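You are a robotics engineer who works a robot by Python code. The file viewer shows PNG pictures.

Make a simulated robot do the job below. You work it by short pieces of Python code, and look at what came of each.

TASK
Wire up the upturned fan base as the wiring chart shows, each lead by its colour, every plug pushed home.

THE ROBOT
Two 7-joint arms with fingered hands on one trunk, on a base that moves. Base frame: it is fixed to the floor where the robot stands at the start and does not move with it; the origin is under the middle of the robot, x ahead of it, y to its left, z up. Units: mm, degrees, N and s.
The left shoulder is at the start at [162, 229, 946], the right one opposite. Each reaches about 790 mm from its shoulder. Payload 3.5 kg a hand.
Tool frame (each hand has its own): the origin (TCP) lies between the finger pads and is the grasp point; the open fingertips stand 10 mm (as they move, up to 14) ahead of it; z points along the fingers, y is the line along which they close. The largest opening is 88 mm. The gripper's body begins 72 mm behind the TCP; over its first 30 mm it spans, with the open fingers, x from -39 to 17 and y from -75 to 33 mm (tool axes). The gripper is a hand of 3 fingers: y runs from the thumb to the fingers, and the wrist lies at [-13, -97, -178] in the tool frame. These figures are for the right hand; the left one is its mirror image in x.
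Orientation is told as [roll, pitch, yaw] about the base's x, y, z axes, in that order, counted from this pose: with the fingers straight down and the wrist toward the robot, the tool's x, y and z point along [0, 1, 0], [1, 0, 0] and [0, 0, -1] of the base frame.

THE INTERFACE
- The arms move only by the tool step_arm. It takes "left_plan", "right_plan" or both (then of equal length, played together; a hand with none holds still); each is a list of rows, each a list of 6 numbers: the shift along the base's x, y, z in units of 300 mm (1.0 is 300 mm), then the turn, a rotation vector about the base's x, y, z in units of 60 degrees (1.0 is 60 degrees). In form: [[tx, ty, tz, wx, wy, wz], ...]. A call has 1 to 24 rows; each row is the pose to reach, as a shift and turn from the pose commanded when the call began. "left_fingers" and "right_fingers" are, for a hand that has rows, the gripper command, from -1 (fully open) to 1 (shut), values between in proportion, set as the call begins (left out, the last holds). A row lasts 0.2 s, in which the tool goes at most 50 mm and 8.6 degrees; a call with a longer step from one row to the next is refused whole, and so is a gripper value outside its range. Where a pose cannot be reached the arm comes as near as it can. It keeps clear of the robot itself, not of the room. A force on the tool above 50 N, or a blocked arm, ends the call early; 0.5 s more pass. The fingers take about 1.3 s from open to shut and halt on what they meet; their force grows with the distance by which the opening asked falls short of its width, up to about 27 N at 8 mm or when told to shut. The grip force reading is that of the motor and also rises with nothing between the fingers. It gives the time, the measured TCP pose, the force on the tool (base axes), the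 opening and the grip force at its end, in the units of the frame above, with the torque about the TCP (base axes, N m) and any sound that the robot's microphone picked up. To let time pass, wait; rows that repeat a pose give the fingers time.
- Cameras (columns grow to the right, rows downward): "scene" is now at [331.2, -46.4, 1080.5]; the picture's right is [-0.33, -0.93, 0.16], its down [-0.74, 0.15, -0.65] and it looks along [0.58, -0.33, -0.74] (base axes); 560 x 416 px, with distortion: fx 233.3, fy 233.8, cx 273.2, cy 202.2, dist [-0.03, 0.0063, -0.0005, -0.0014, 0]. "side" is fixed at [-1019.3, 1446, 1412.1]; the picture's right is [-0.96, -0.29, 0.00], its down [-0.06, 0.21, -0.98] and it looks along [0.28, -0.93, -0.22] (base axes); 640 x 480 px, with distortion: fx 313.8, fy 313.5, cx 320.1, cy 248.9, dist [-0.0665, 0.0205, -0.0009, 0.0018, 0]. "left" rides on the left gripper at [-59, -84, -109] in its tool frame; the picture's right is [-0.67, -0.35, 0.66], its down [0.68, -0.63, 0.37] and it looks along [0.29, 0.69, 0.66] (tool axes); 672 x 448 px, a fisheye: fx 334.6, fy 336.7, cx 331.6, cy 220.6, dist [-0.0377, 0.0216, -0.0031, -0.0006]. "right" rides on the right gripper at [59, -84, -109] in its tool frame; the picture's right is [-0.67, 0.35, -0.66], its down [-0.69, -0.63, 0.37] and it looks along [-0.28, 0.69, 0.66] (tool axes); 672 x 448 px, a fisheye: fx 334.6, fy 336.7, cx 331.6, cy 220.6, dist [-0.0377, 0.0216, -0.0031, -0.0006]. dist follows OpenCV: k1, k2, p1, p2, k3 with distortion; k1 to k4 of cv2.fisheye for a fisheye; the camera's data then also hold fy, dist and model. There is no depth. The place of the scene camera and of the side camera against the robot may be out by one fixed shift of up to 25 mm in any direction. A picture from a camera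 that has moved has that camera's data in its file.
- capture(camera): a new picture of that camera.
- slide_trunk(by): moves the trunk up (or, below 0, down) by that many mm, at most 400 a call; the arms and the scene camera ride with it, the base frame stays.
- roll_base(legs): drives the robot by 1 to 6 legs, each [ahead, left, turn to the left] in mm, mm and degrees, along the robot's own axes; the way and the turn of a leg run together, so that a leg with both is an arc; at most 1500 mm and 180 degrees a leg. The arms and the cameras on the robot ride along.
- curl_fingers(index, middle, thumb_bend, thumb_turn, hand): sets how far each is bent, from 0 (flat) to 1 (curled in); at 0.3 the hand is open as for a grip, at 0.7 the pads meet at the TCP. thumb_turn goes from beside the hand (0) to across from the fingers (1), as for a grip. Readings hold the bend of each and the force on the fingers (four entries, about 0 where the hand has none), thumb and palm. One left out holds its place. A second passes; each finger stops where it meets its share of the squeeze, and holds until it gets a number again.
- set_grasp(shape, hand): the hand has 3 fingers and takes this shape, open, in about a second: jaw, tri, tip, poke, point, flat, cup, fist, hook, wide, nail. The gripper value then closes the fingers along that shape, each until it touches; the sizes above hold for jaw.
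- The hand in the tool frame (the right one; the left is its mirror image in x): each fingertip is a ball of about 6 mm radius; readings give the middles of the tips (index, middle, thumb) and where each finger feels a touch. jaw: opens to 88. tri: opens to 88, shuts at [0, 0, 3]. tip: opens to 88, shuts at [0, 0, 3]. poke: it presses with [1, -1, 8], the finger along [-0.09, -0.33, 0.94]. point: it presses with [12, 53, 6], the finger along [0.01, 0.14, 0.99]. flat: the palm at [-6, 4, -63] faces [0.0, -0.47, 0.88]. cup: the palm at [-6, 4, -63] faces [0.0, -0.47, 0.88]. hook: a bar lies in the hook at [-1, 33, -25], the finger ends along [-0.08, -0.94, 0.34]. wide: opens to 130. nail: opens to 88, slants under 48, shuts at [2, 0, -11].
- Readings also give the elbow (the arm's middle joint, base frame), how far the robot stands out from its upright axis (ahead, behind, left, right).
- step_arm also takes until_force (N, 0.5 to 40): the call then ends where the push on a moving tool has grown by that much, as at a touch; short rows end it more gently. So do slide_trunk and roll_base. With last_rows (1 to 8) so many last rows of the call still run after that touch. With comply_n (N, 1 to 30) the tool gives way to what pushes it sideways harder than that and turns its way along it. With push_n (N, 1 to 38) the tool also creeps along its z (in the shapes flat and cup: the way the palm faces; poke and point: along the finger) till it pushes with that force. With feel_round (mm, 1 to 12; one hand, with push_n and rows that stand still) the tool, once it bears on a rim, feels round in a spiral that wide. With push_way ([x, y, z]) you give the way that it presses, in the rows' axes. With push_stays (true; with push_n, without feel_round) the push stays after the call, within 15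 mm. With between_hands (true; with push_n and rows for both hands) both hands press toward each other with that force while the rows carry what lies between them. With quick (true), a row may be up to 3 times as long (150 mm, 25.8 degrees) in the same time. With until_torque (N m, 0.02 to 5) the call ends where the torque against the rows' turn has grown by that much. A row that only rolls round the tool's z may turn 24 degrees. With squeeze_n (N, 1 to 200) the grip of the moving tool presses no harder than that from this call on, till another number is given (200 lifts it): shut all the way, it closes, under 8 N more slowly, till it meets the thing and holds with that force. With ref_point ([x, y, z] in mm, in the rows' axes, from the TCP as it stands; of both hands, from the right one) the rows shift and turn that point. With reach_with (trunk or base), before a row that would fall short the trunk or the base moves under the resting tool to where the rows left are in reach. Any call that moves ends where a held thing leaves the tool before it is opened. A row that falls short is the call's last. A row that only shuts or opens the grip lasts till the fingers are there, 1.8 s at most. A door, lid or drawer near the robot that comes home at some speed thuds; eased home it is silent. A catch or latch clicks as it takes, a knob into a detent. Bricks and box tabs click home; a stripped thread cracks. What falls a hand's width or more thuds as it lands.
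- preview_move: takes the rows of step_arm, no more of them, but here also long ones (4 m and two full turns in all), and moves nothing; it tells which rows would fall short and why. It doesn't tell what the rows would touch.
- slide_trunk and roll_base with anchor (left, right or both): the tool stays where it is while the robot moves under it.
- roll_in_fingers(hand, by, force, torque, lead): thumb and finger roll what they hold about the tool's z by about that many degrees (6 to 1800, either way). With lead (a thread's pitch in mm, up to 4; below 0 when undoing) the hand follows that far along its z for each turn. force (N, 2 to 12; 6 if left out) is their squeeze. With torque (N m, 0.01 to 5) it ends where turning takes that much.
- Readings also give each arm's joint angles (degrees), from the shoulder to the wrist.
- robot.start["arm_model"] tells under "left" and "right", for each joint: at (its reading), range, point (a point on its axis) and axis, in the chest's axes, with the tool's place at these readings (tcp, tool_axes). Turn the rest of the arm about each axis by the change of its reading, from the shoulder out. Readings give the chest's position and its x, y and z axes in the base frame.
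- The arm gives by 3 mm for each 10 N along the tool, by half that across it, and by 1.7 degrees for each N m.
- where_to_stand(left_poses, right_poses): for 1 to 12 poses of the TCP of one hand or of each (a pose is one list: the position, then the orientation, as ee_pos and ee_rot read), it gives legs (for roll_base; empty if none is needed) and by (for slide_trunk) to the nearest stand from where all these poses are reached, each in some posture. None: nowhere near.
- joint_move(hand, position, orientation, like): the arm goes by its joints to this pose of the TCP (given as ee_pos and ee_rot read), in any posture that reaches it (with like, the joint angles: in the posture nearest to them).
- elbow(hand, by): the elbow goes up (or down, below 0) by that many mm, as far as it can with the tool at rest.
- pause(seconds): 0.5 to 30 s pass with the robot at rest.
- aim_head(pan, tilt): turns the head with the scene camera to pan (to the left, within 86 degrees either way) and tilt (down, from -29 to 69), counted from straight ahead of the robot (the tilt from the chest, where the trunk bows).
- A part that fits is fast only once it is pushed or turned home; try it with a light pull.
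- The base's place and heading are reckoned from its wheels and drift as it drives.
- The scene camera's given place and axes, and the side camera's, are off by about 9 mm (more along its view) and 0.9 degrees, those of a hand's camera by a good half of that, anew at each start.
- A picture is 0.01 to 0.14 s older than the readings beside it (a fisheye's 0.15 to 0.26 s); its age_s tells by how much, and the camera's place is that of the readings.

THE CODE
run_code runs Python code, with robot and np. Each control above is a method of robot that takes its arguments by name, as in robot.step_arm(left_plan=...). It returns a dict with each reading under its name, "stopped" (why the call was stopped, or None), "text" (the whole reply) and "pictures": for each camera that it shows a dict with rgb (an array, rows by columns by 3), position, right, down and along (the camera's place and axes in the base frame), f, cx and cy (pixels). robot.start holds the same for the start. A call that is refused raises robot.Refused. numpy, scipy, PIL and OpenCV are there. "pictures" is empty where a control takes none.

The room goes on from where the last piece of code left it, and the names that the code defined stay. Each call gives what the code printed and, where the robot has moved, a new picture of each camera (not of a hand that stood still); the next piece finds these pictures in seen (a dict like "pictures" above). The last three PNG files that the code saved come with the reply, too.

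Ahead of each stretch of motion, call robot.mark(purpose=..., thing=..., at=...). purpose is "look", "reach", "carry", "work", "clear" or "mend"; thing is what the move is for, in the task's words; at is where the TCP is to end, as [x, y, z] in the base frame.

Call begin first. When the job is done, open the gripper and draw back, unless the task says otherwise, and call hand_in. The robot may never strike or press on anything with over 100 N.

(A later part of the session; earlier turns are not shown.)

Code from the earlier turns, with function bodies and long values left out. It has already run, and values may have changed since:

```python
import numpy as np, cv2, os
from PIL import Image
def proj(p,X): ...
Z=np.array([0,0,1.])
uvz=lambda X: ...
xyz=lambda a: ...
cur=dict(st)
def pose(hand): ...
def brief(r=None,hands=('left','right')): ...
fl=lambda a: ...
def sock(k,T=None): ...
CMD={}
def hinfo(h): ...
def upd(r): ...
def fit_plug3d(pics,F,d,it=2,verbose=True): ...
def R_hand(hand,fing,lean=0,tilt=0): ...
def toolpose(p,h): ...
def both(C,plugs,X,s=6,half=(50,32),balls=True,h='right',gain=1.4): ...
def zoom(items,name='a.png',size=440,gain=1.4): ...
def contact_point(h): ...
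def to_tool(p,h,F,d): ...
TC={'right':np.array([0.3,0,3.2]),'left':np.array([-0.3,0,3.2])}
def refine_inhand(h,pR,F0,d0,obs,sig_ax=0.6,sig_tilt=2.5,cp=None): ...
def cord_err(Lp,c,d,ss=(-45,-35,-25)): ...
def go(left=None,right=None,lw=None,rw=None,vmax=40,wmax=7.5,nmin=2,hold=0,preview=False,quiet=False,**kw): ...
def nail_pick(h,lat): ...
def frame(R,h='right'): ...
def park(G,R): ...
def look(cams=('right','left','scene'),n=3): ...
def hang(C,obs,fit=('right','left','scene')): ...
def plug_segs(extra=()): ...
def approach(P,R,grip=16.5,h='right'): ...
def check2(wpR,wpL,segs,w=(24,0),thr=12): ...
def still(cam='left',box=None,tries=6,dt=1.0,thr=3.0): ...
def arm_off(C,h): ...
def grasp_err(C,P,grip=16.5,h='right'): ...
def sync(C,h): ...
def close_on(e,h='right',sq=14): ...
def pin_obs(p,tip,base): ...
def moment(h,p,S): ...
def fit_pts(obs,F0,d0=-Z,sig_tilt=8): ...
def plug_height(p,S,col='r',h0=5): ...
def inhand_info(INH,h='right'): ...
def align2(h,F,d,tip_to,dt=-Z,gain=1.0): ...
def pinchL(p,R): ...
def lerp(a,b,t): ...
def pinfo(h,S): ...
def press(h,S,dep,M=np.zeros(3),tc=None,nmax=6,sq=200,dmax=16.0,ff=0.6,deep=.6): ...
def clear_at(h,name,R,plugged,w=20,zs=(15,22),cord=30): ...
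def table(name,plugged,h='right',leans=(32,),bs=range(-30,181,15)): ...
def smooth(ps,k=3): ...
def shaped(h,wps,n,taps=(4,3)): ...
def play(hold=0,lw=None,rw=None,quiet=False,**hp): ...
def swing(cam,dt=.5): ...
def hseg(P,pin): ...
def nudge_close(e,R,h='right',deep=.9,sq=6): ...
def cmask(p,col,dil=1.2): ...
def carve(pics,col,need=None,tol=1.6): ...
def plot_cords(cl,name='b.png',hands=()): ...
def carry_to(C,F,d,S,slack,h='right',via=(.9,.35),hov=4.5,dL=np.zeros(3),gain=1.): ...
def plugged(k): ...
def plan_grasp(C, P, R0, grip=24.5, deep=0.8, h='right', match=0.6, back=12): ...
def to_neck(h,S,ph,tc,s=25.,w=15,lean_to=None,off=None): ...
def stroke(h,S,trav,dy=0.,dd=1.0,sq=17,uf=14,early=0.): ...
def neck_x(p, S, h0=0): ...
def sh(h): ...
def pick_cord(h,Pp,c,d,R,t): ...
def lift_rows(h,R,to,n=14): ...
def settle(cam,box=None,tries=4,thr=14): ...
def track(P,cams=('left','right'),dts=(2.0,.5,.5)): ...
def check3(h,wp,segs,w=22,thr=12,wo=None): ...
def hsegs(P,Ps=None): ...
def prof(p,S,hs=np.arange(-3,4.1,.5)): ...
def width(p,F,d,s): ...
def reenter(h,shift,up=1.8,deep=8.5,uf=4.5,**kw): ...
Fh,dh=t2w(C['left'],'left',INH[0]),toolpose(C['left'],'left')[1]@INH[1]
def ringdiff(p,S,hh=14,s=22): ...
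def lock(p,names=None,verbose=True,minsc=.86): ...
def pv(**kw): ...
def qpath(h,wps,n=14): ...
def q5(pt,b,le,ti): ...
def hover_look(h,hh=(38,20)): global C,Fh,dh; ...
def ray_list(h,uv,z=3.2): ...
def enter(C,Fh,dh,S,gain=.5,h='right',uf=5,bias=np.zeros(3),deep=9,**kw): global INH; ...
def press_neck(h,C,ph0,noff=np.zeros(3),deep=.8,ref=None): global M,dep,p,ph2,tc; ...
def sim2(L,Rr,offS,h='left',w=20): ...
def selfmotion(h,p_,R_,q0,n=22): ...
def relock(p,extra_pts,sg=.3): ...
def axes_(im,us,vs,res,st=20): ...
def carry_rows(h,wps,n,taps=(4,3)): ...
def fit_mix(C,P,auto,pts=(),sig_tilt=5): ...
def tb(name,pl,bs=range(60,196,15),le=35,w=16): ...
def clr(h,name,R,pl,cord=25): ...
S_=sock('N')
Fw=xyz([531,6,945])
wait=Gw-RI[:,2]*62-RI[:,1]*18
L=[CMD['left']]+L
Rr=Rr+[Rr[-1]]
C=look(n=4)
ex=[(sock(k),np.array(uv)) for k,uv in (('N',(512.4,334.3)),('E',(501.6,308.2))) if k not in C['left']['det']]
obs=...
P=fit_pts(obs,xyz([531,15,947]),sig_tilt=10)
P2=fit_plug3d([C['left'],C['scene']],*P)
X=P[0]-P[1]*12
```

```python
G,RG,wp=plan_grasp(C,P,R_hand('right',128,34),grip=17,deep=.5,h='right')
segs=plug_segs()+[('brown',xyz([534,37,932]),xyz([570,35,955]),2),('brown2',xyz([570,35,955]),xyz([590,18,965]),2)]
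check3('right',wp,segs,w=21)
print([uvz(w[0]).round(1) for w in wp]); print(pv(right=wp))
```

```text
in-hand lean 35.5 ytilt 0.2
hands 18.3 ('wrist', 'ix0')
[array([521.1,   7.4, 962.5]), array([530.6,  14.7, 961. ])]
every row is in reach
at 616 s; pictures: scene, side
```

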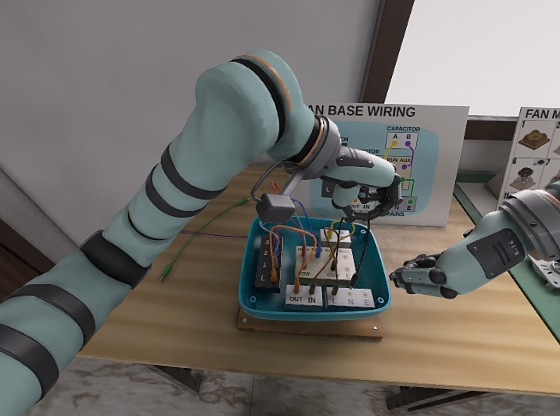

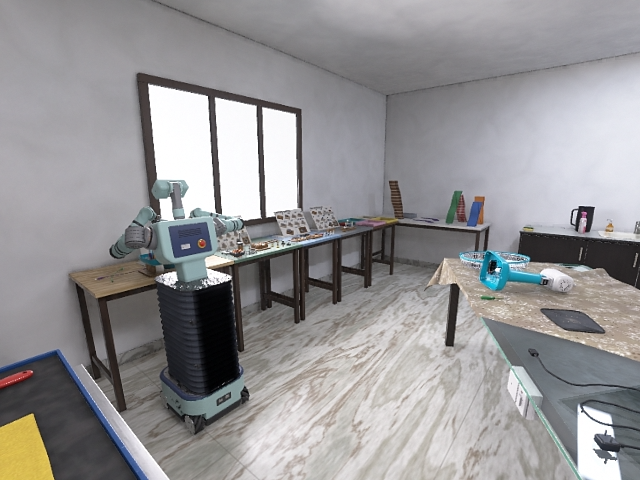

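```python
robot.mark(purpose='reach',thing='second plug of the black lead',at=fl(wp[-1][0]))
r=go(right=wp,vmax=18,hold=3,rw=21)
C=look(n=4)
e=grasp_err(C,P,17,'right')
both(C,[P],G)
```

```text
right uvz [528.9  13.3 959.2] rot [-34.0, -0.2, 105.0] F [ 0.9 -1.   1.3] w 21.4 gf 0.0 q [ 53.  67. -32. 133. 123. -71. -52.] el [ 396. -370. 1038.]
lock right 4 rms 0.04 [ 1.67 -0.41  1.21  0.07  0.07 -0.04]
lock left 1 rms 0.02 [-0.63  0.09  0.34 -0.03 -0.01  0.01]
lock scene 2 rms 0.03 [ 1.17  0.81  0.38 -0.04  0.11  0.03]
err lean -0.7 fingers -0.7 up 0.8 tips [ 0.2 -0.2  2.6]
at 618 s; pictures: scene, right, side, a.png
```

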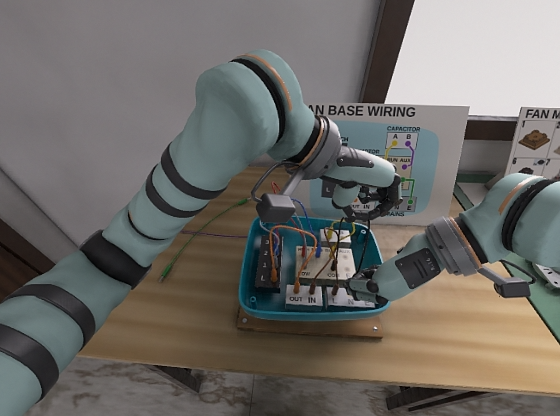

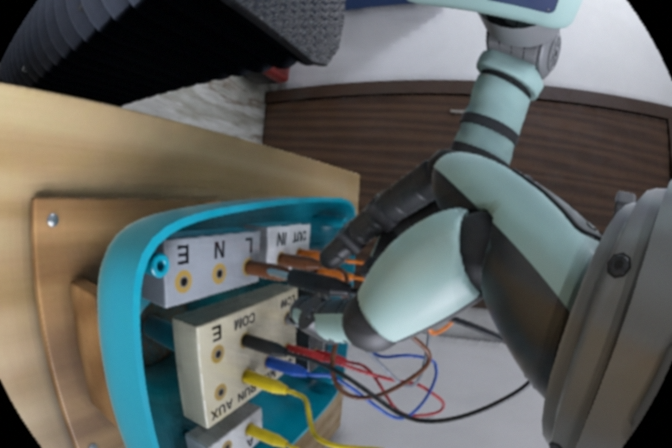

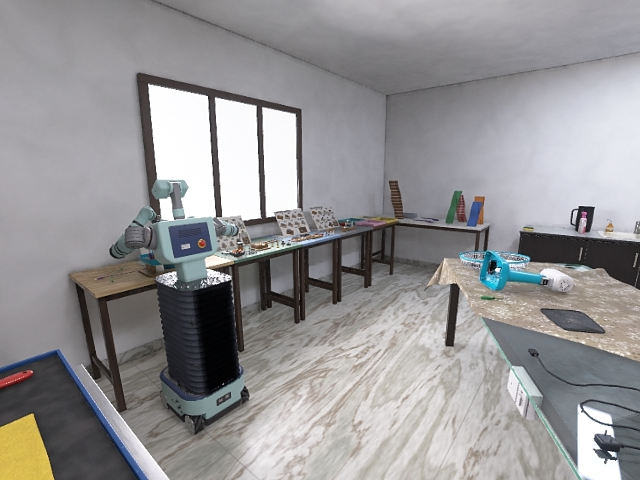

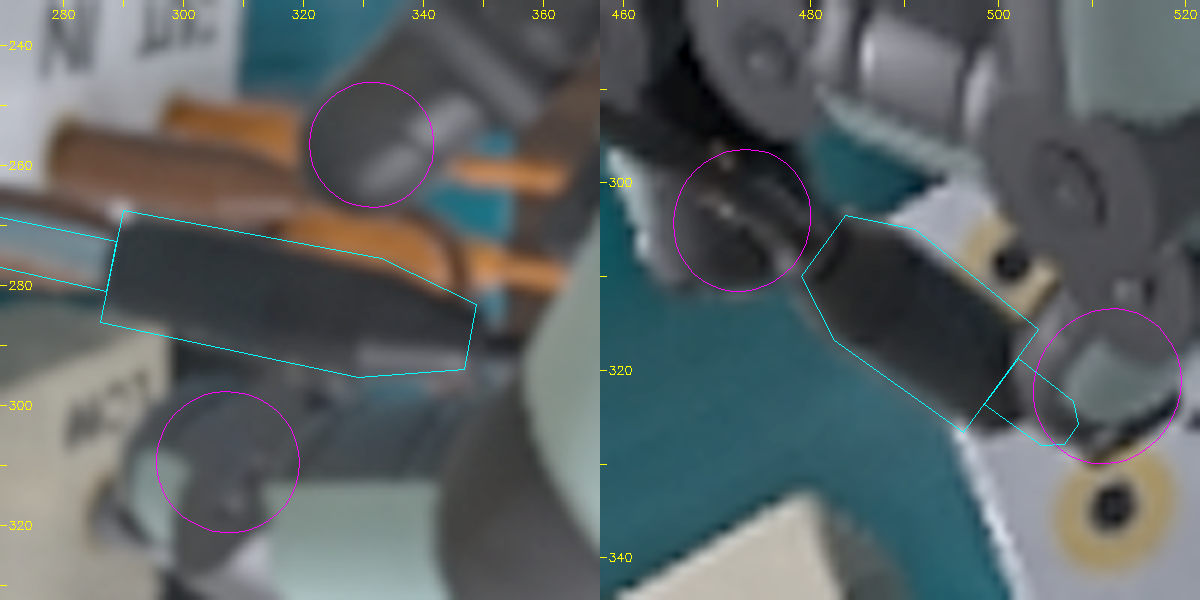

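```python
r=upd(robot.pause(seconds=.5)); brief(r,['right']); print(uvz(cur['right_mean force']).round(1) if 'right_mean force' in cur else None)
C=look(n=4)
e=grasp_err(C,P,17,'right')
both(C,[P],G)
```

```text
right uvz [528.8  13.3 959.3] rot [-34.0, -0.2, 104.9] F [ 0.4 -0.5  0.1] w 21.4 gf 0.0 q [ 53.  67. -32. 133. 123. -71. -52.] el [ 396. -370. 1038.]
[-0.3 -0.2  0.3]
lock right 4 rms 0.04 [ 1.56 -0.21  1.19  0.06  0.06 -0.05]
lock left 1 rms 0.02 [-0.66  0.17  0.32 -0.04 -0.01  0.01]
lock scene 2 rms 0.03 [ 1.17  0.8   0.38 -0.04  0.11  0.03]
err lean -0.6 fingers -0.5 up 0.8 tips [ 0.2 -0.2  2.6]
at 619 s; pictures: scene, side, a.png
```

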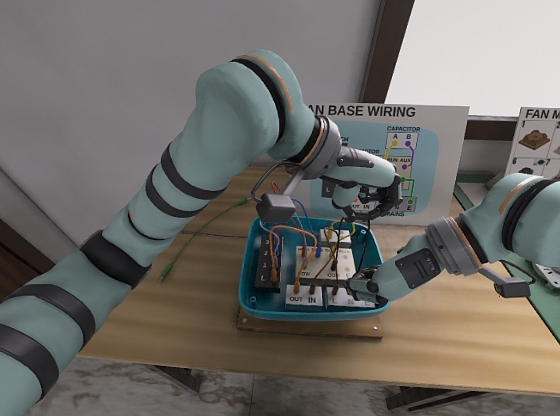

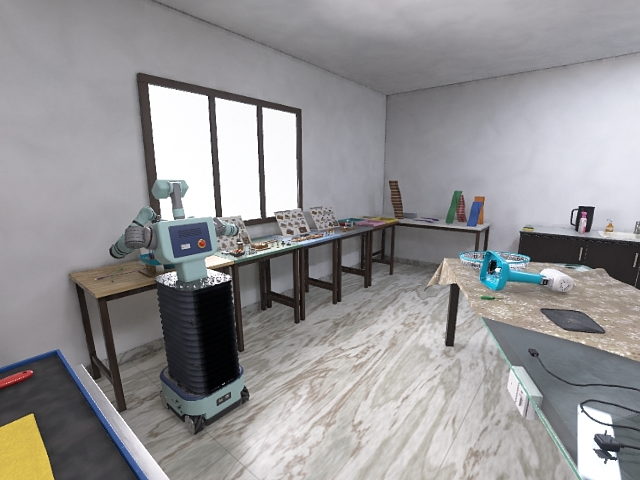

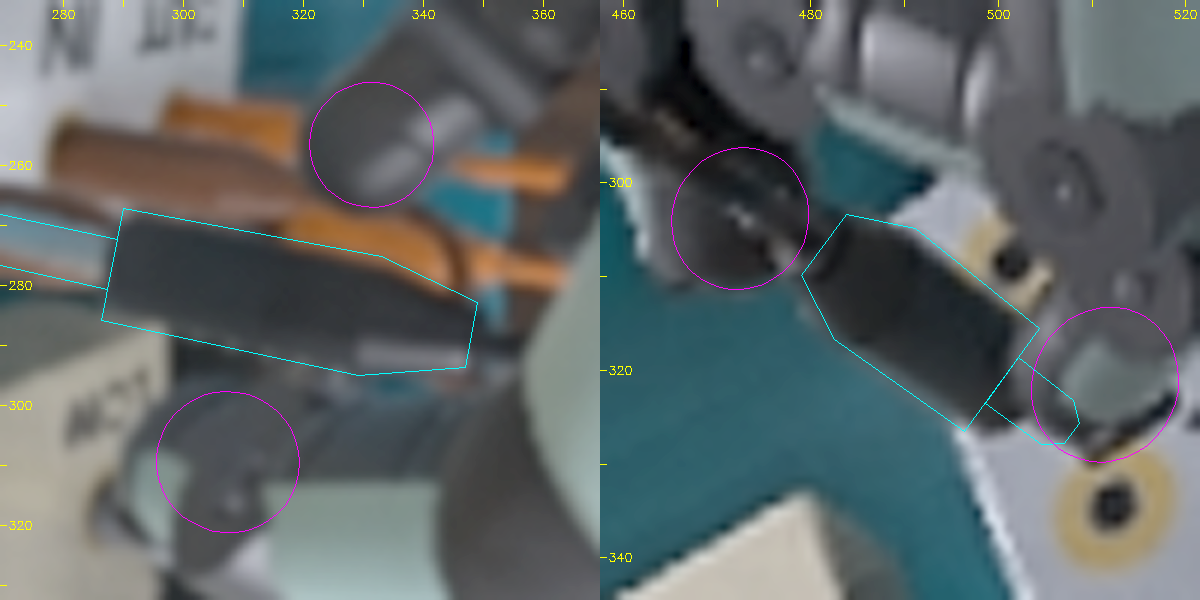

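```python
nudge_close(e,RG,'right',deep=.75)
C=look(n=4); brief(hands=['right'])
both(C,[P],G)
```

```text
{'grip_width': 4.9, 'grip_force': 5.6, 'finger forces': [5.2, 0.1, 0.1, 0.1, 5.2, 0.0], 'fingertips': [[1.0, 6.1, 2.8], [-7.0, -2.4, -45.9], [-0.7, -9.7, 1.9]], 'touch': [[0.5, 2.3, 4.5], None, [-1.8, -6.1, 2.7]]}
lock right 4 rms 0.03 [ 0.44 -0.79  0.04  0.04  0.03 -0.04]
lock left 1 rms 0.02 [-0.69  0.27  0.29 -0.04 -0.01  0.02]
lock scene 3 rms 0.14 [ 0.95  0.62  0.21 -0.04  0.1   0.04]
right uvz [531.9  12.4 960.2] rot [-34.0, -0.2, 104.9] F [1.  0.5 0.4] w 4.9 gf 5.6 q [ 53.  67. -32. 132. 123. -71. -52.] el [ 400. -371. 1041.]
at 621 s; pictures: scene, right, side, a.png
```

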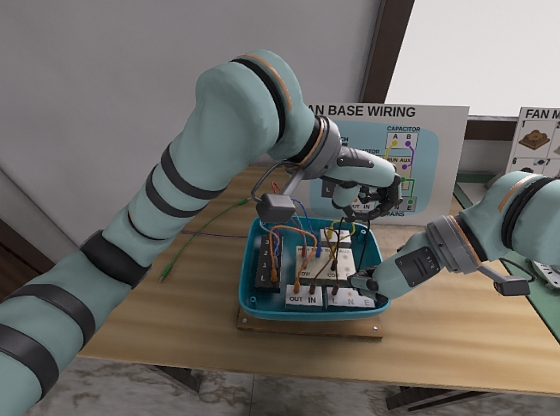

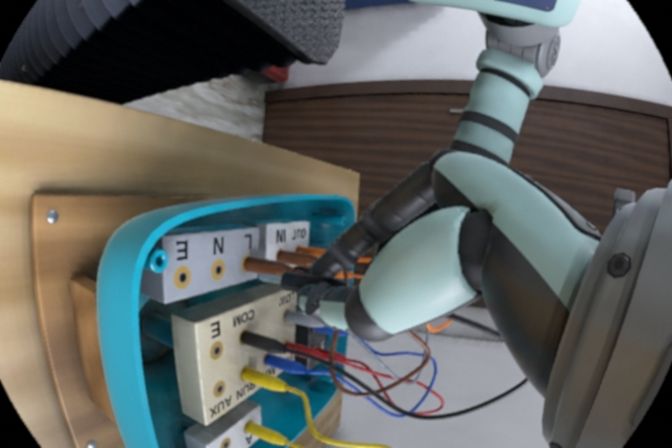

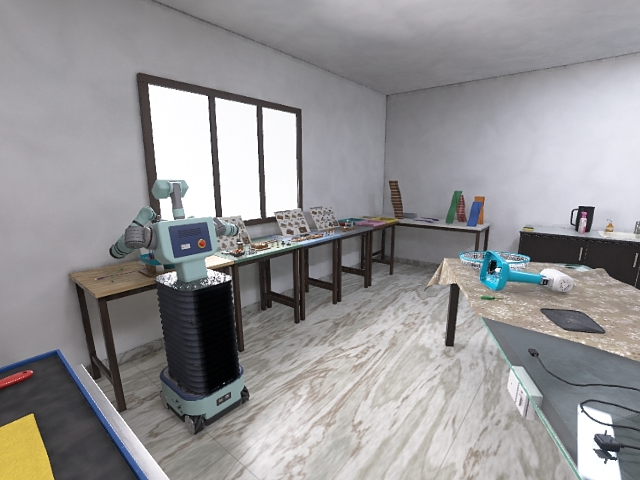

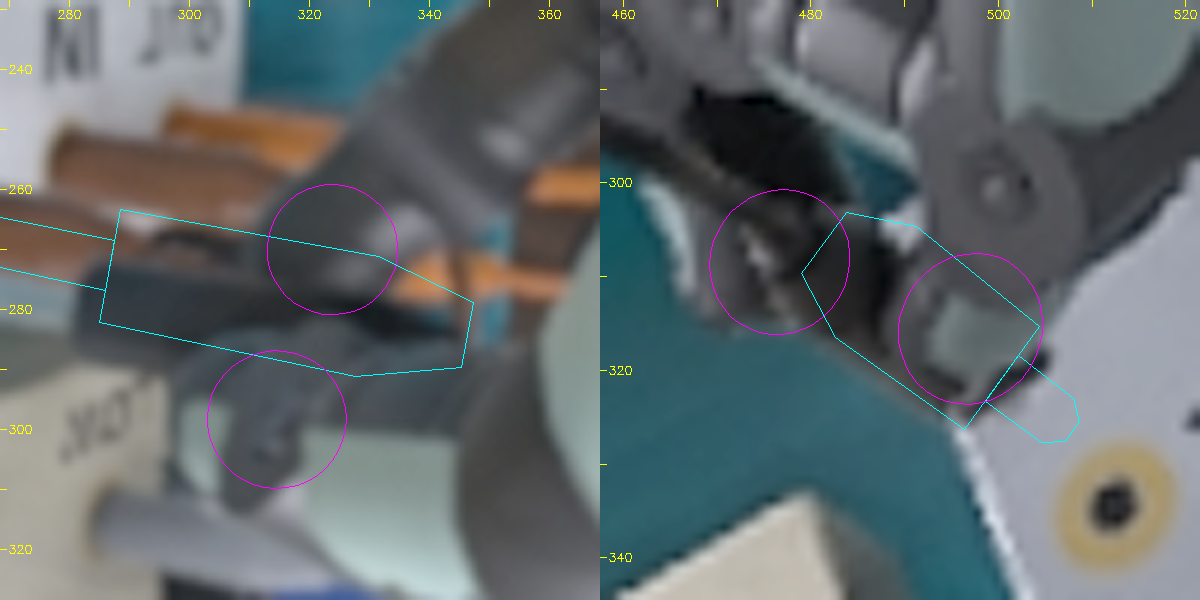

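```python
C=look(n=6)
ex=[(sock(k),np.array(uv)) for k,uv in (('N',(512.4,334.3)),) if k not in C['left']['det']]
X=G-Z*14
zoom([(C['right'],X,45,[]),(C['left'],X,25,[]),(C['scene'],X,16,[])],size=600,gain=2.0)
print(contact_point('right'),TC)
```

```text
lock right 4 rms 0.03 [ 0.44 -0.76  0.06  0.05  0.03 -0.03]
lock left 1 rms 0.02 [-0.69  0.27  0.29 -0.04 -0.01  0.02]
lock scene 3 rms 0.14 [ 0.95  0.61  0.22 -0.04  0.1   0.04]
box (247, 229) scale 6.67 at x 0
box (473, 294) scale 12.0 at x 600
box (336, 267) scale 18.75 at x 1200
[ 0.15 -1.8   2.35] {'right': array([0.3, 0. , 3.2]), 'left': array([-0.3,  0. ,  3.2])}
at 621 s; pictures: a.png
```

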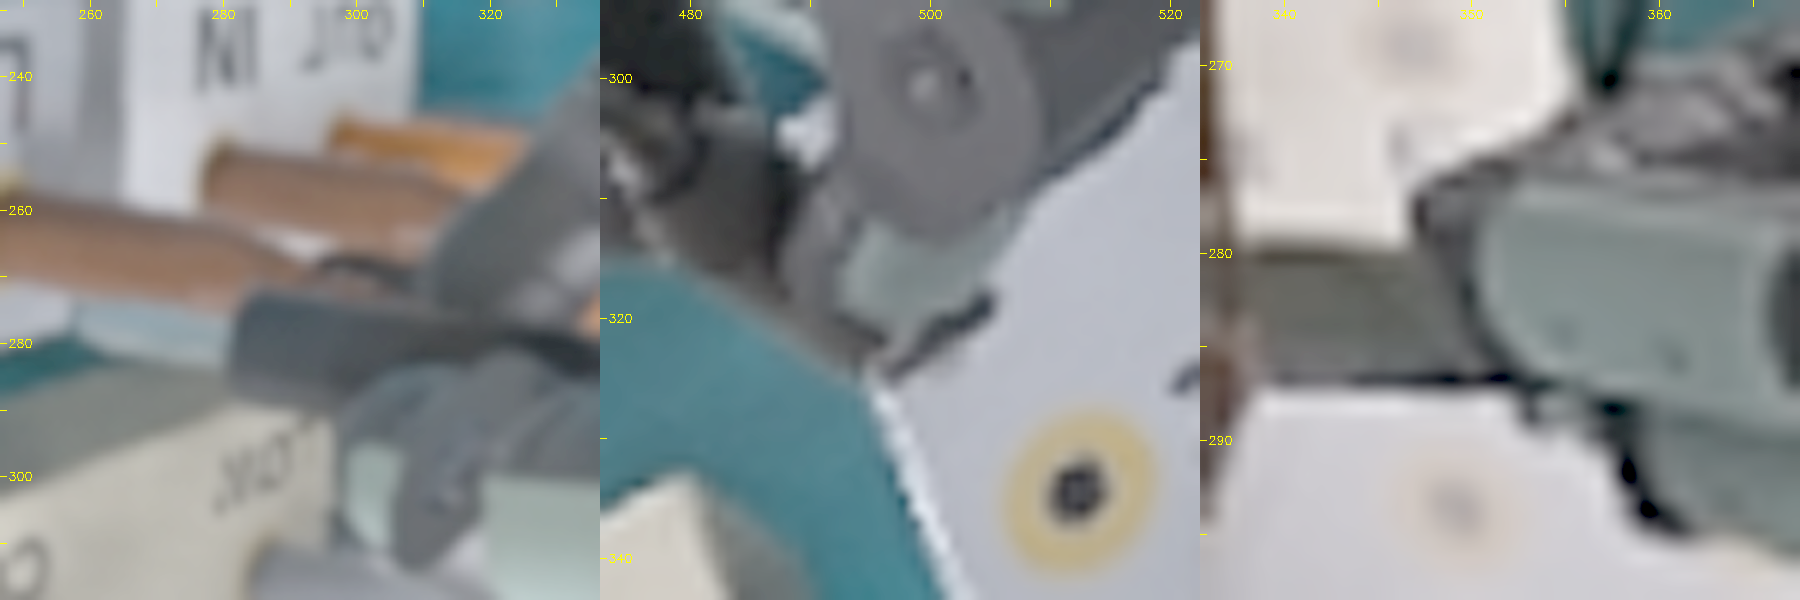

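```python
obs=[(C['right'],-13.6,np.array([258,276.3]),.8),(C['right'],-3,np.array([275,279.2]),.6,True),(C['right'],2,np.array([285.5,280.7]),.8),(C['right'],7,np.array([295,282.5]),.8,True),
     (C['left'],-13.6,np.array([501.3,322.6]),1.),(C['scene'],-13.6,np.array([353,288.3]),.8)]
F,d=refine_inhand('right',C['right'],P[0],P[1],obs,sig_ax=1.2,sig_tilt=6)
INH=to_tool(C['right'],'right',F,d); print(INH)
X=F+d*2
zoom([(C['right'],X,45,[(F,d)]),(C['left'],X,25,[(F,d)]),(C['scene'],X,16,[(F,d)])],size=520,gain=2.0)
wpR,wpL=carry_to(C,F,d,S_,30,h='right',gain=.7,dL=xyz([10,10,0]),hov=4.)
print(pv(right=wpR,left=wpL))
```

```text
chi2 7.9 tip [533.92  10.13 927.18] sd [0.31 0.53 0.36] d [ 0.007 -0.094 -0.996] tilt 5.4 grip at 18.0
(array([10.84917184, -4.16475535, 16.67611635]), array([ 0.6016251 , -0.08045847,  0.79471609]))
box (233, 234) scale 5.78 at x 0
box (471, 294) scale 10.4 at x 520
box (338, 267) scale 16.25 at x 1040
move [  1.3  -1.7 -21.3] strand now 100 seated 93
 hands (np.float64(36.2), 'wrist', 'ix0') [('L', 9.5, 'ix2')]
 hands (np.float64(36.3), 'wrist', 'ix0') [('L', 6.7, 'ix2')]
every row is in reach
at 621 s; pictures: scene, side, a.png
```

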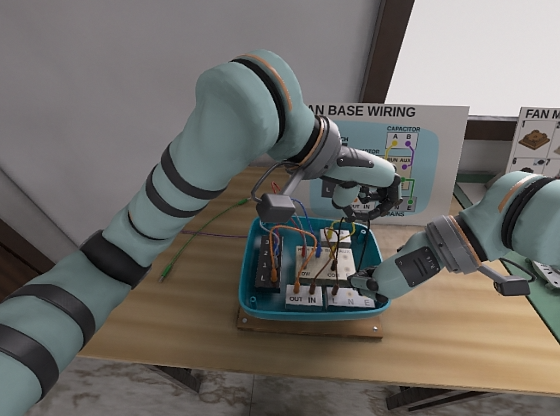

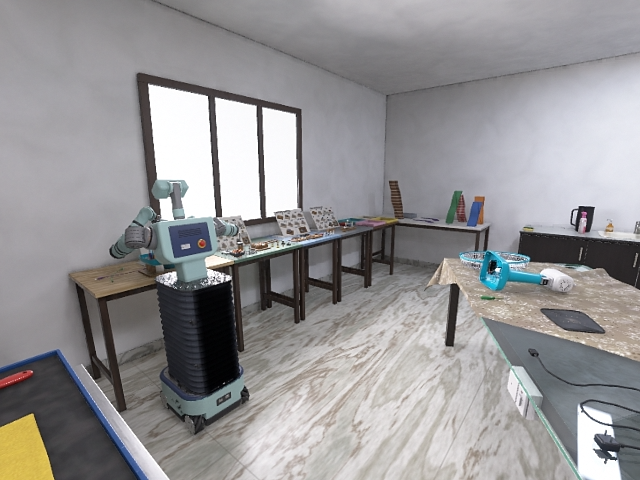

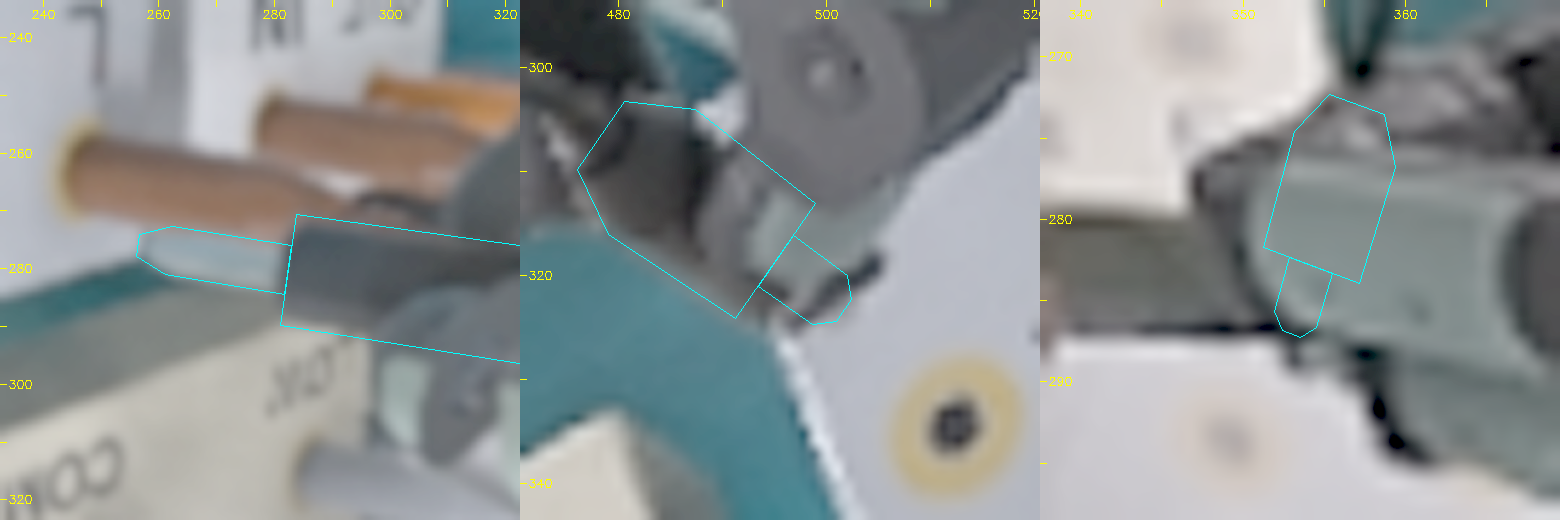

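```python
robot.mark(purpose='carry',thing='second plug of the black lead to socket N',at=fl(wpR[-1][0]))
r=go(right=wpR,left=wpL,vmax=18,hold=4)
hinfo('right')
hover_look('right')
```

```text
left uvz [ 575.5   22.7 1000.8] rot [0.2, -15.6, -103.4] F [ 0.3  0.4 -0.3] w 0.0 gf 5.6 q [ 66.  18. -29. 111.  95. -98.  28.] el [489. 369. 960.]
right uvz [533.1  12.  938.6] rot [-35.9, -3.3, 105.0] F [-0.  -0.2  0.1] w 5.0 gf 5.8 q [ 47.  66. -30. 131. 122. -68. -58.] el [ 381. -368. 1016.]
{'grip_width': 5.0, 'grip_force': 5.8, 'finger forces': [5.5, 0.1, 0.0, 0.0, 5.4, 0.0], 'fingertips': [[1.0, 6.1, 2.8], [-6.9, -2.6, -48.1], [0.1, -10.1, 1.7]], 'touch': [[0.7, 1.6, 3.3], None, [-0.9, -6.0, 3.4]]}
lock right 4 rms 0.06 [ 0.65 -1.13  0.71  0.07  0.01 -0.03]
lock left 1 rms 0.01 [-0.07 -0.12  0.07 -0.03  0.02 -0.01]
lock scene 2 rms 0.06 [ 1.12  0.68  0.11 -0.05  0.11  0.03]
tip [0.  0.9 4.2] hole px {'right': array([248.2, 274.9]), 'left': array([495. , 294.9]), 'scene': array([348.9, 293.4])}
box (240, 241) scale 6.84 at x 0
box (469, 270) scale 13.0 at x 520
box (335, 276) scale 18.57 at x 1040
at 623 s; pictures: scene, right, left, side, a.png
```

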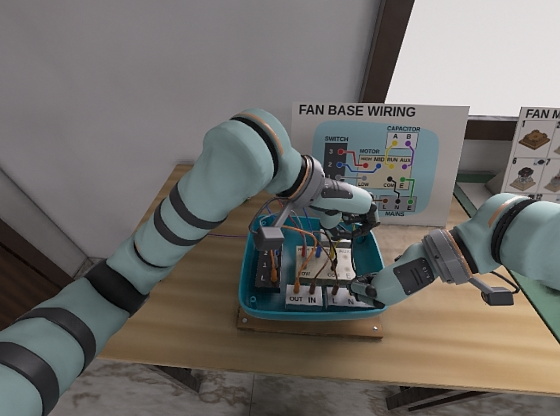

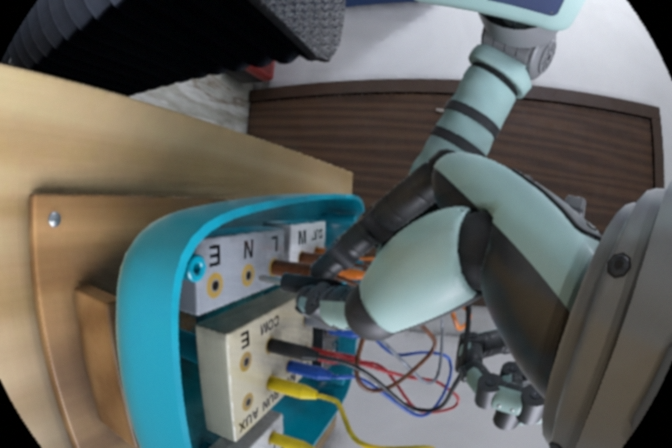

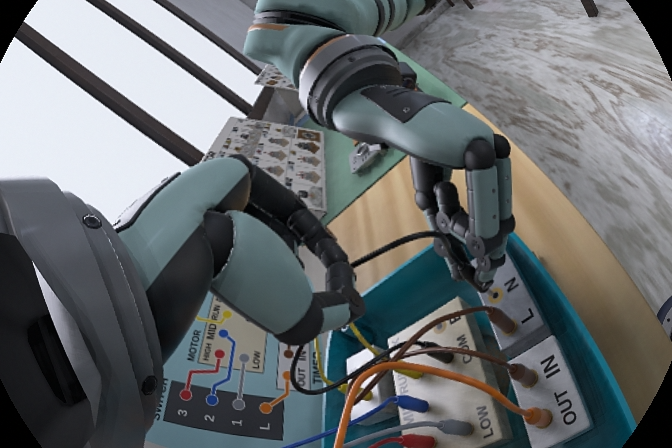

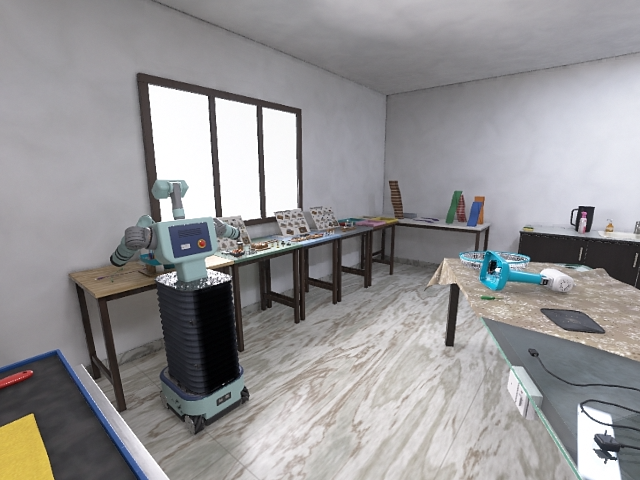

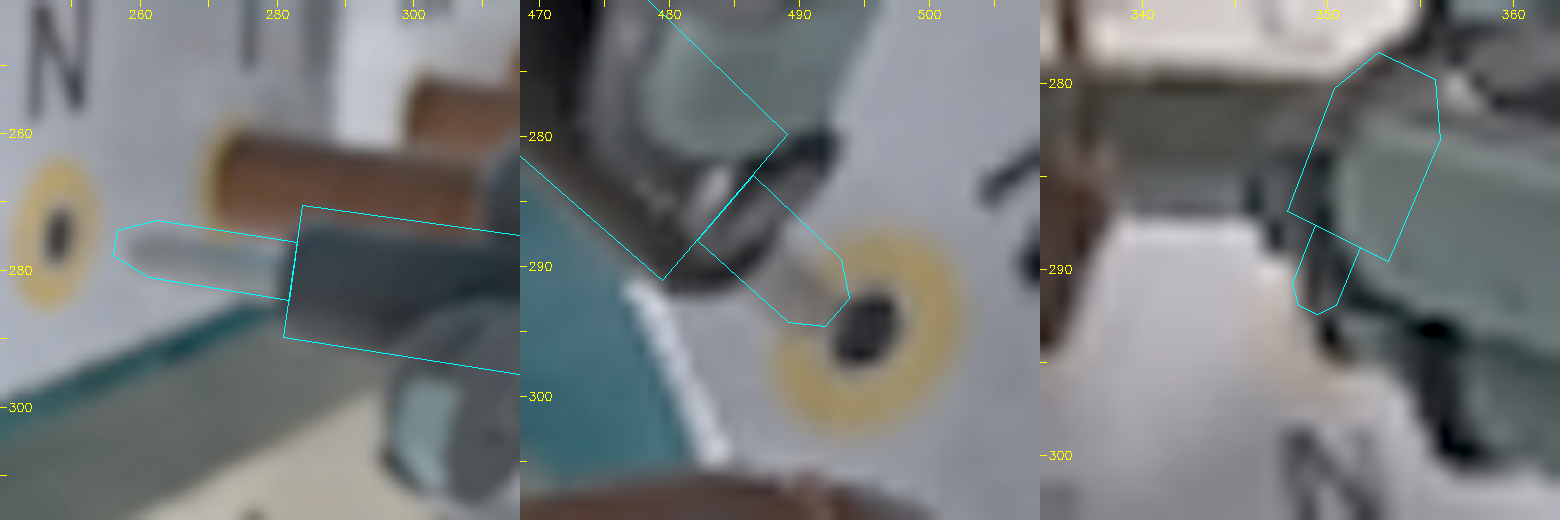

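```python
ringdiff(C['left'],S_); ray_list('right',np.array([257.5,276.5]),z=4.2)
```

```text
-3 [-0.2 -0.5  5.7] [491.6 290.8] [350. 292.]
-2 [0.  0.3 5.2] [492.  292.3] [349.4 291.9]
-1 [0.3 1.1 4.7] [492.5 293.7] [348.8 291.9]
0 [0.5 2.  4.2] [492.9 295.2] [348.2 291.9]
1 [0.7 2.8 3.7] [493.4 296.7] [347.6 291.9]
2 [0.9 3.6 3.2] [493.8 298.1] [347.  291.8]
at 623 s; pictures: a.png
```

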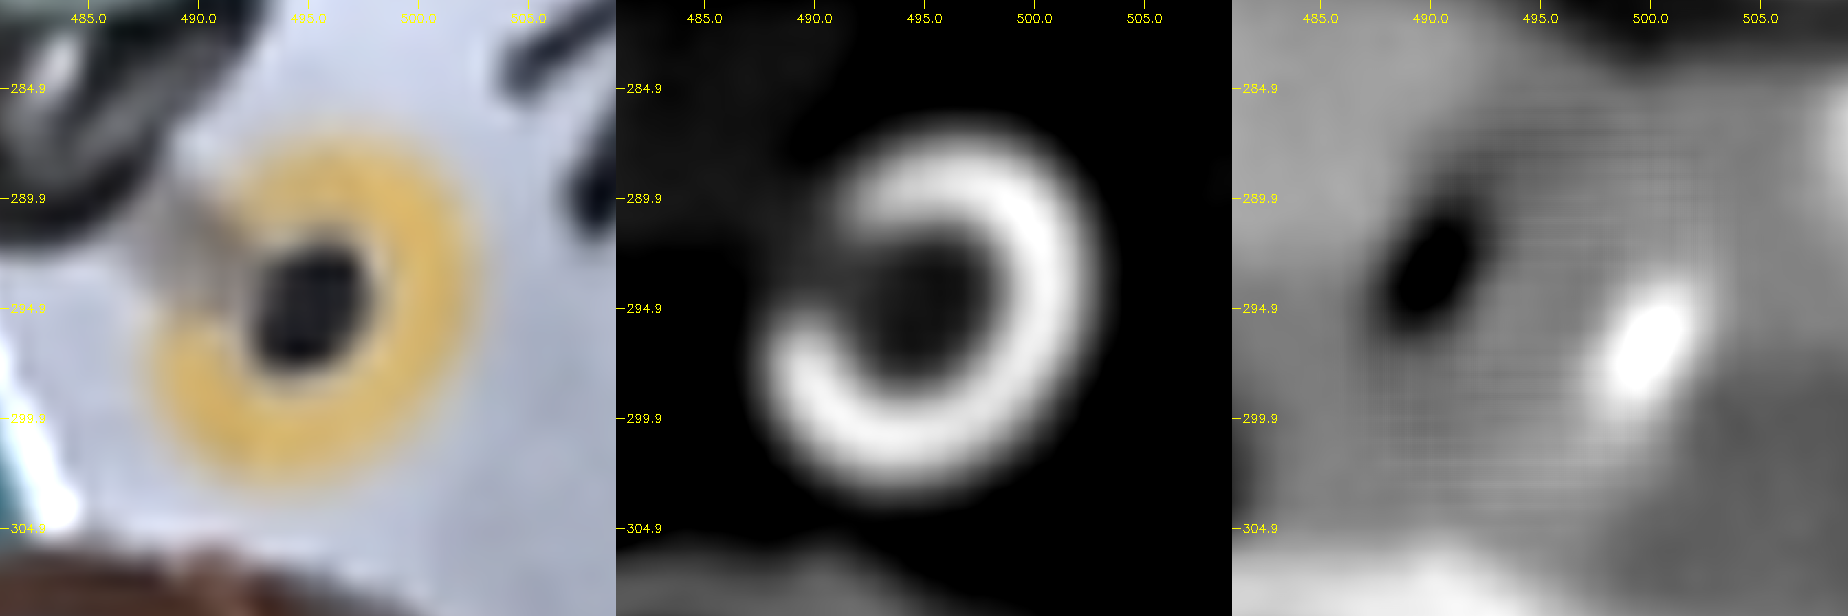

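```python
obs=[(C['right'],-13.6,np.array([257.6,276.6]),.7),(C['right'],-4,np.array([273,279.5]),.5,True),(C['right'],2,np.array([284.5,281.5]),.9),
     (C['left'],-11.5,np.array([490.2,292.8]),.4,True),(C['left'],-13.6,np.array([491.8,294.2]),1.2)]
F,d=refine_inhand('right',C['right'],Fh,dh,obs,sig_ax=.8,sig_tilt=3)
print(uvz(F+14*d-S_).round(2))
zoom([(C['right'],F,38,[(F,d)]),(C['left'],F-Z*8,20,[(F,d)])],size=560,gain=1.5)
```

```text
chi2 5.5 tip [535.77  12.18 905.44] sd [0.21 0.47 0.32] d [ 0.026 -0.01  -1.   ] tilt 1.6 grip at 18.2
[0.73 1.52 3.82]
box (243, 242) scale 7.37 at x 0
box (469, 271) scale 14.0 at x 560
at 623 s; pictures: a.png
```

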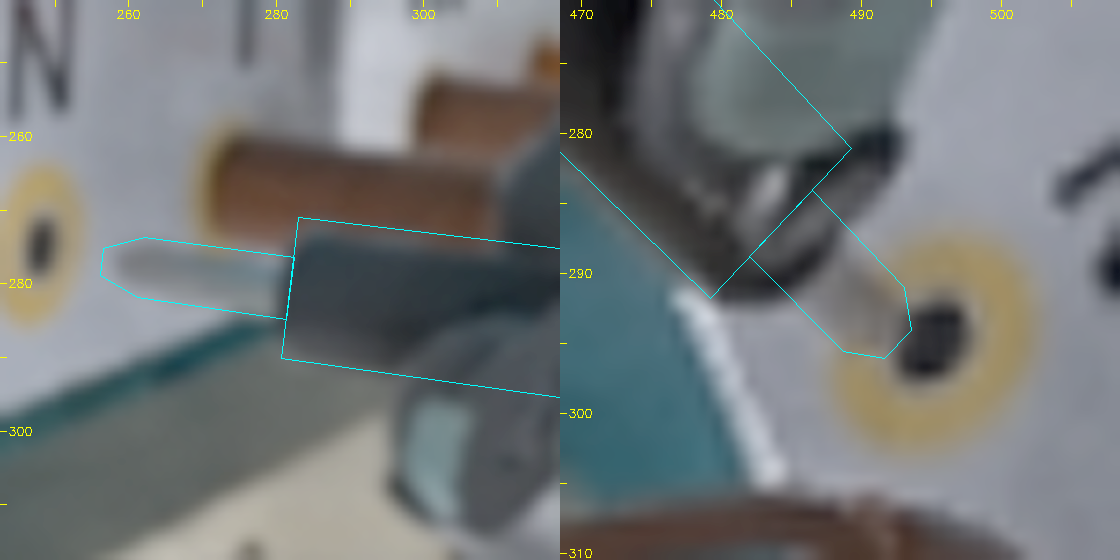

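```python
robot.mark(purpose='work',thing='push the black plug into socket N',at=fl(pose('right')[0]-Z*13))
p,dep,M,ph,tc=enter(C,F,d,S_,h='right',gain=.4,uf=4.5,deep=8.8)
zoom([(p,S_+Z*12,45,[(S_+Z*(ph or 5),-Z)]),(p,S_+Z*3,22,[])],size=600)
```

```text
right uvz [532.6  10.8 925.8] rot [-35.9, -4.1, 105.0] F [ 0.2 -0.4  2.5] w 4.4 gf 6.2 q [ 44.  65. -30. 131. 121. -68. -60.] el [ 377. -368. 1012.]
{'grip_width': 4.4, 'grip_force': 6.2, 'finger forces': [5.6, 0.0, 0.0, 0.0, 5.1, 0.1], 'fingertips': [[1.0, 6.6, 3.9], [-6.9, -2.6, -48.1], [0.6, -9.0, 1.9]], 'touch': [[0.0, 4.3, 4.1], None, [-1.7, -5.2, 3.2]]}
   depth 8.0 ph 8.0 TC deep 1.0 y 3.0 | tips deep 0.4 y 1.8 z 23.6 dz 0.8 | F deep -0.1 y -0.4 | M deep -26 y -33
box (248, 236) scale 6.67 at x 0
box (253, 256) scale 13.64 at x 600
at 625 s; pictures: scene, right, side, a.png
```

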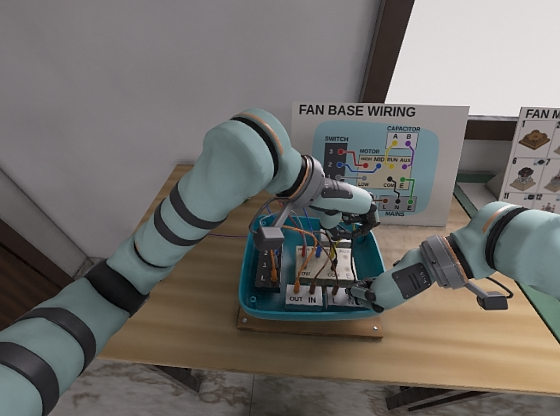

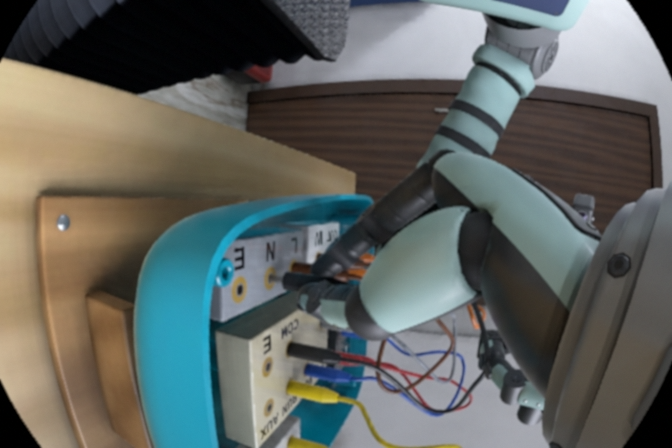

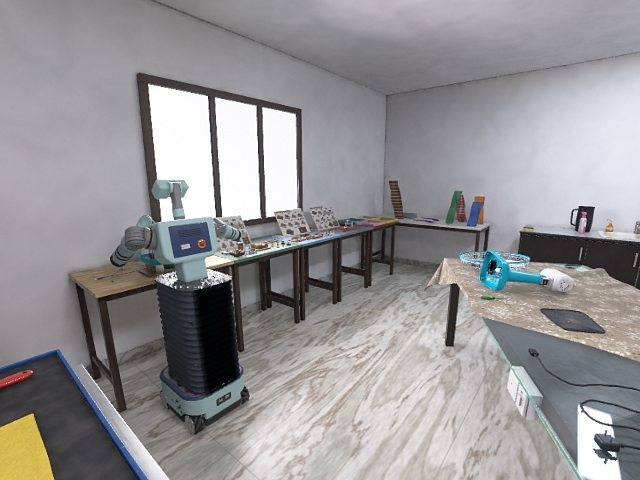

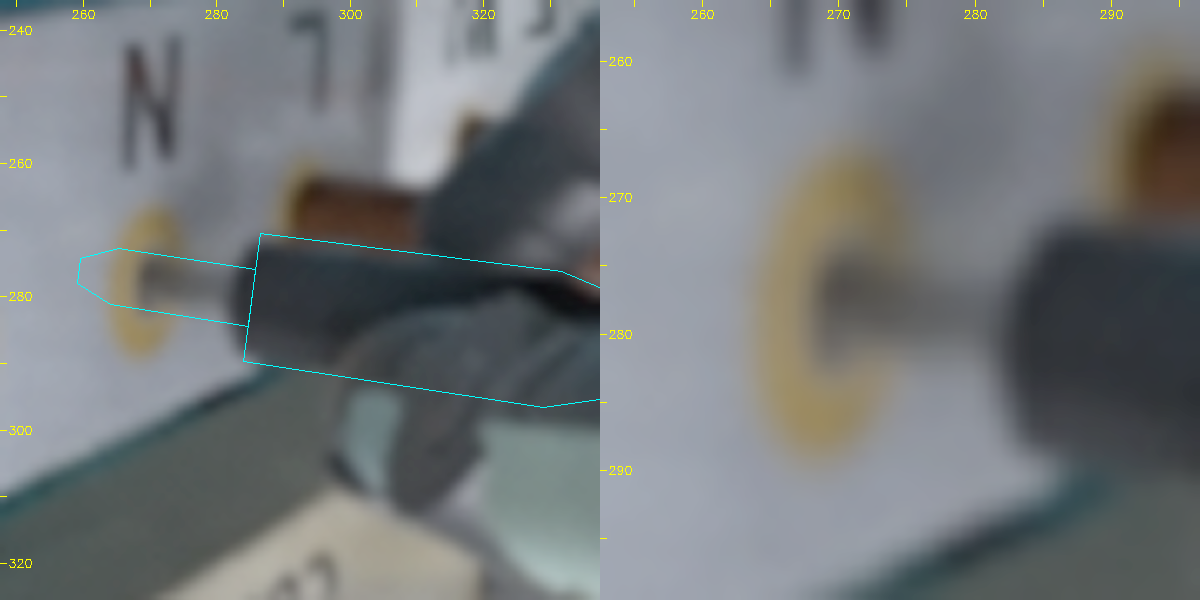

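```python
p,dep,M,ph,tc=stroke('right',S_,3.5,dy=-.6,dd=.2,sq=12,uf=6)
zoom([(p,S_+Z*12,45,[(S_+Z*(ph or 5),-Z)]),(p,S_+Z*3,22,[])],size=600)
```

```text
[533.6   9.7 922.8] F [-2.2 -0.6  3.9] [12.6, 0.0, 0.0, 0.1, 11.1, 0.0] [[-0.6, 3.4, 3.6], None, [-0.4, -5.4, 3.2]] 626.0
   depth 10.7 ph 6.2 TC deep 0.1 y 2.7 | tips deep 0.2 y 1.5 z 21.4 dz 1.3 | F deep -2.1 y 0.9 | M deep -66 y 8
box (254, 237) scale 6.67 at x 0
box (259, 258) scale 13.64 at x 600
at 626 s; pictures: scene, side, a.png
```

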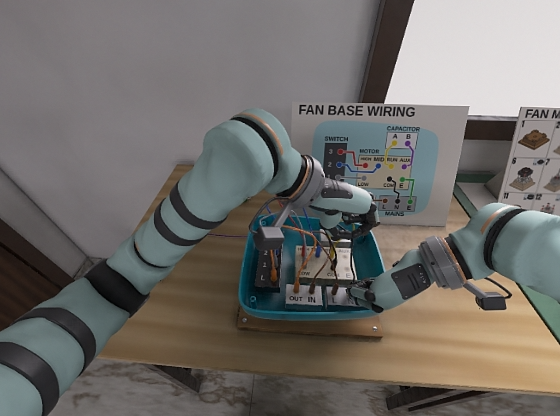

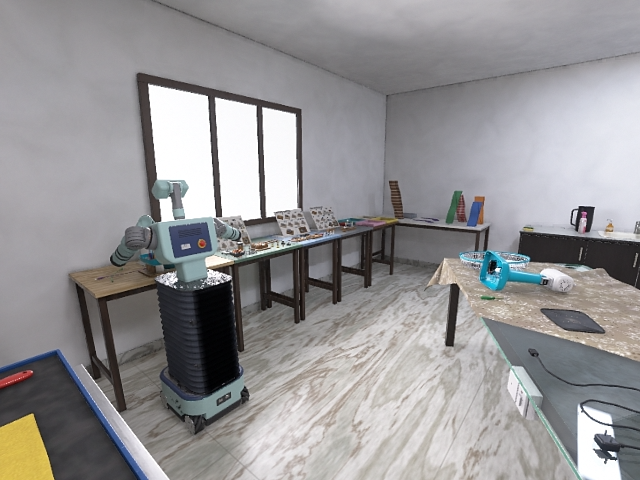

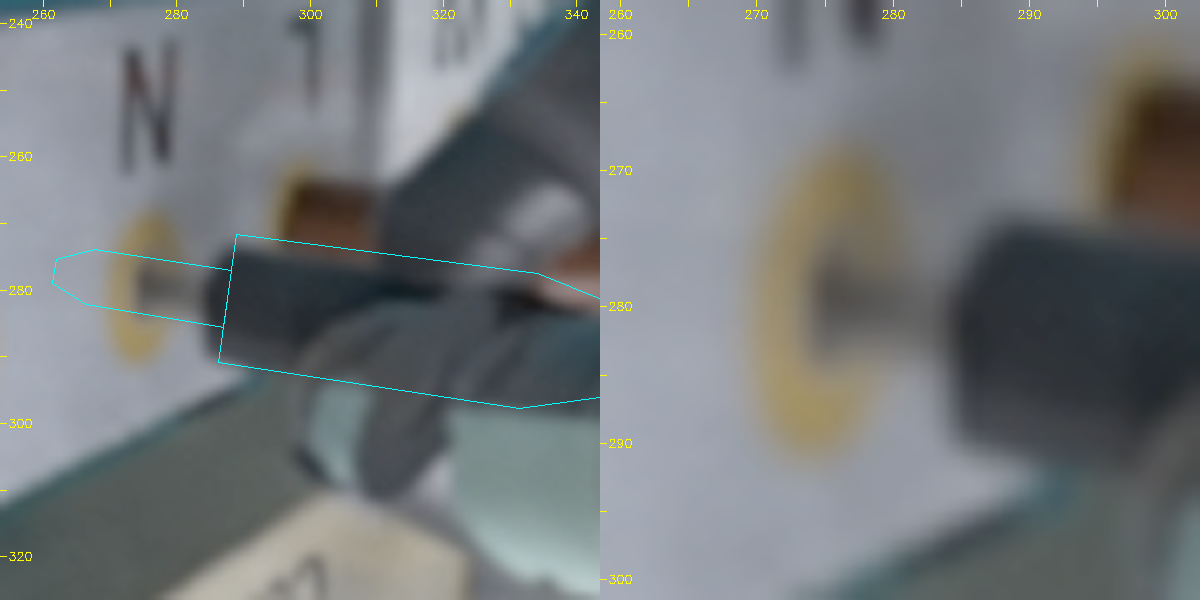

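```python
C=to_neck('right',S_,ph,tc,w=14)
both(C,[(S_+Z*ph,-Z)],S_+Z*(ph+20))
```

```text
right uvz [535.    7.5 935.5] rot [-35.9, -4.1, 105.0] F [-1.   0.  -0.1] w 16.8 gf 0.0 q [ 45.  66. -30. 130. 123. -68. -60.] el [ 380. -371. 1012.]
lock right 3 rms 0.08 [ 1.47 -1.54  0.95  0.06  0.05 -0.05]
lock left 1 rms 0.03 [ 5.74  1.74 -2.13 -0.1   0.18 -0.  ]
err lean 0.9 fingers -0.3 up 0.0 tips [0.3 0.1 2.2]
at 629 s; pictures: scene, right, side, a.png
```

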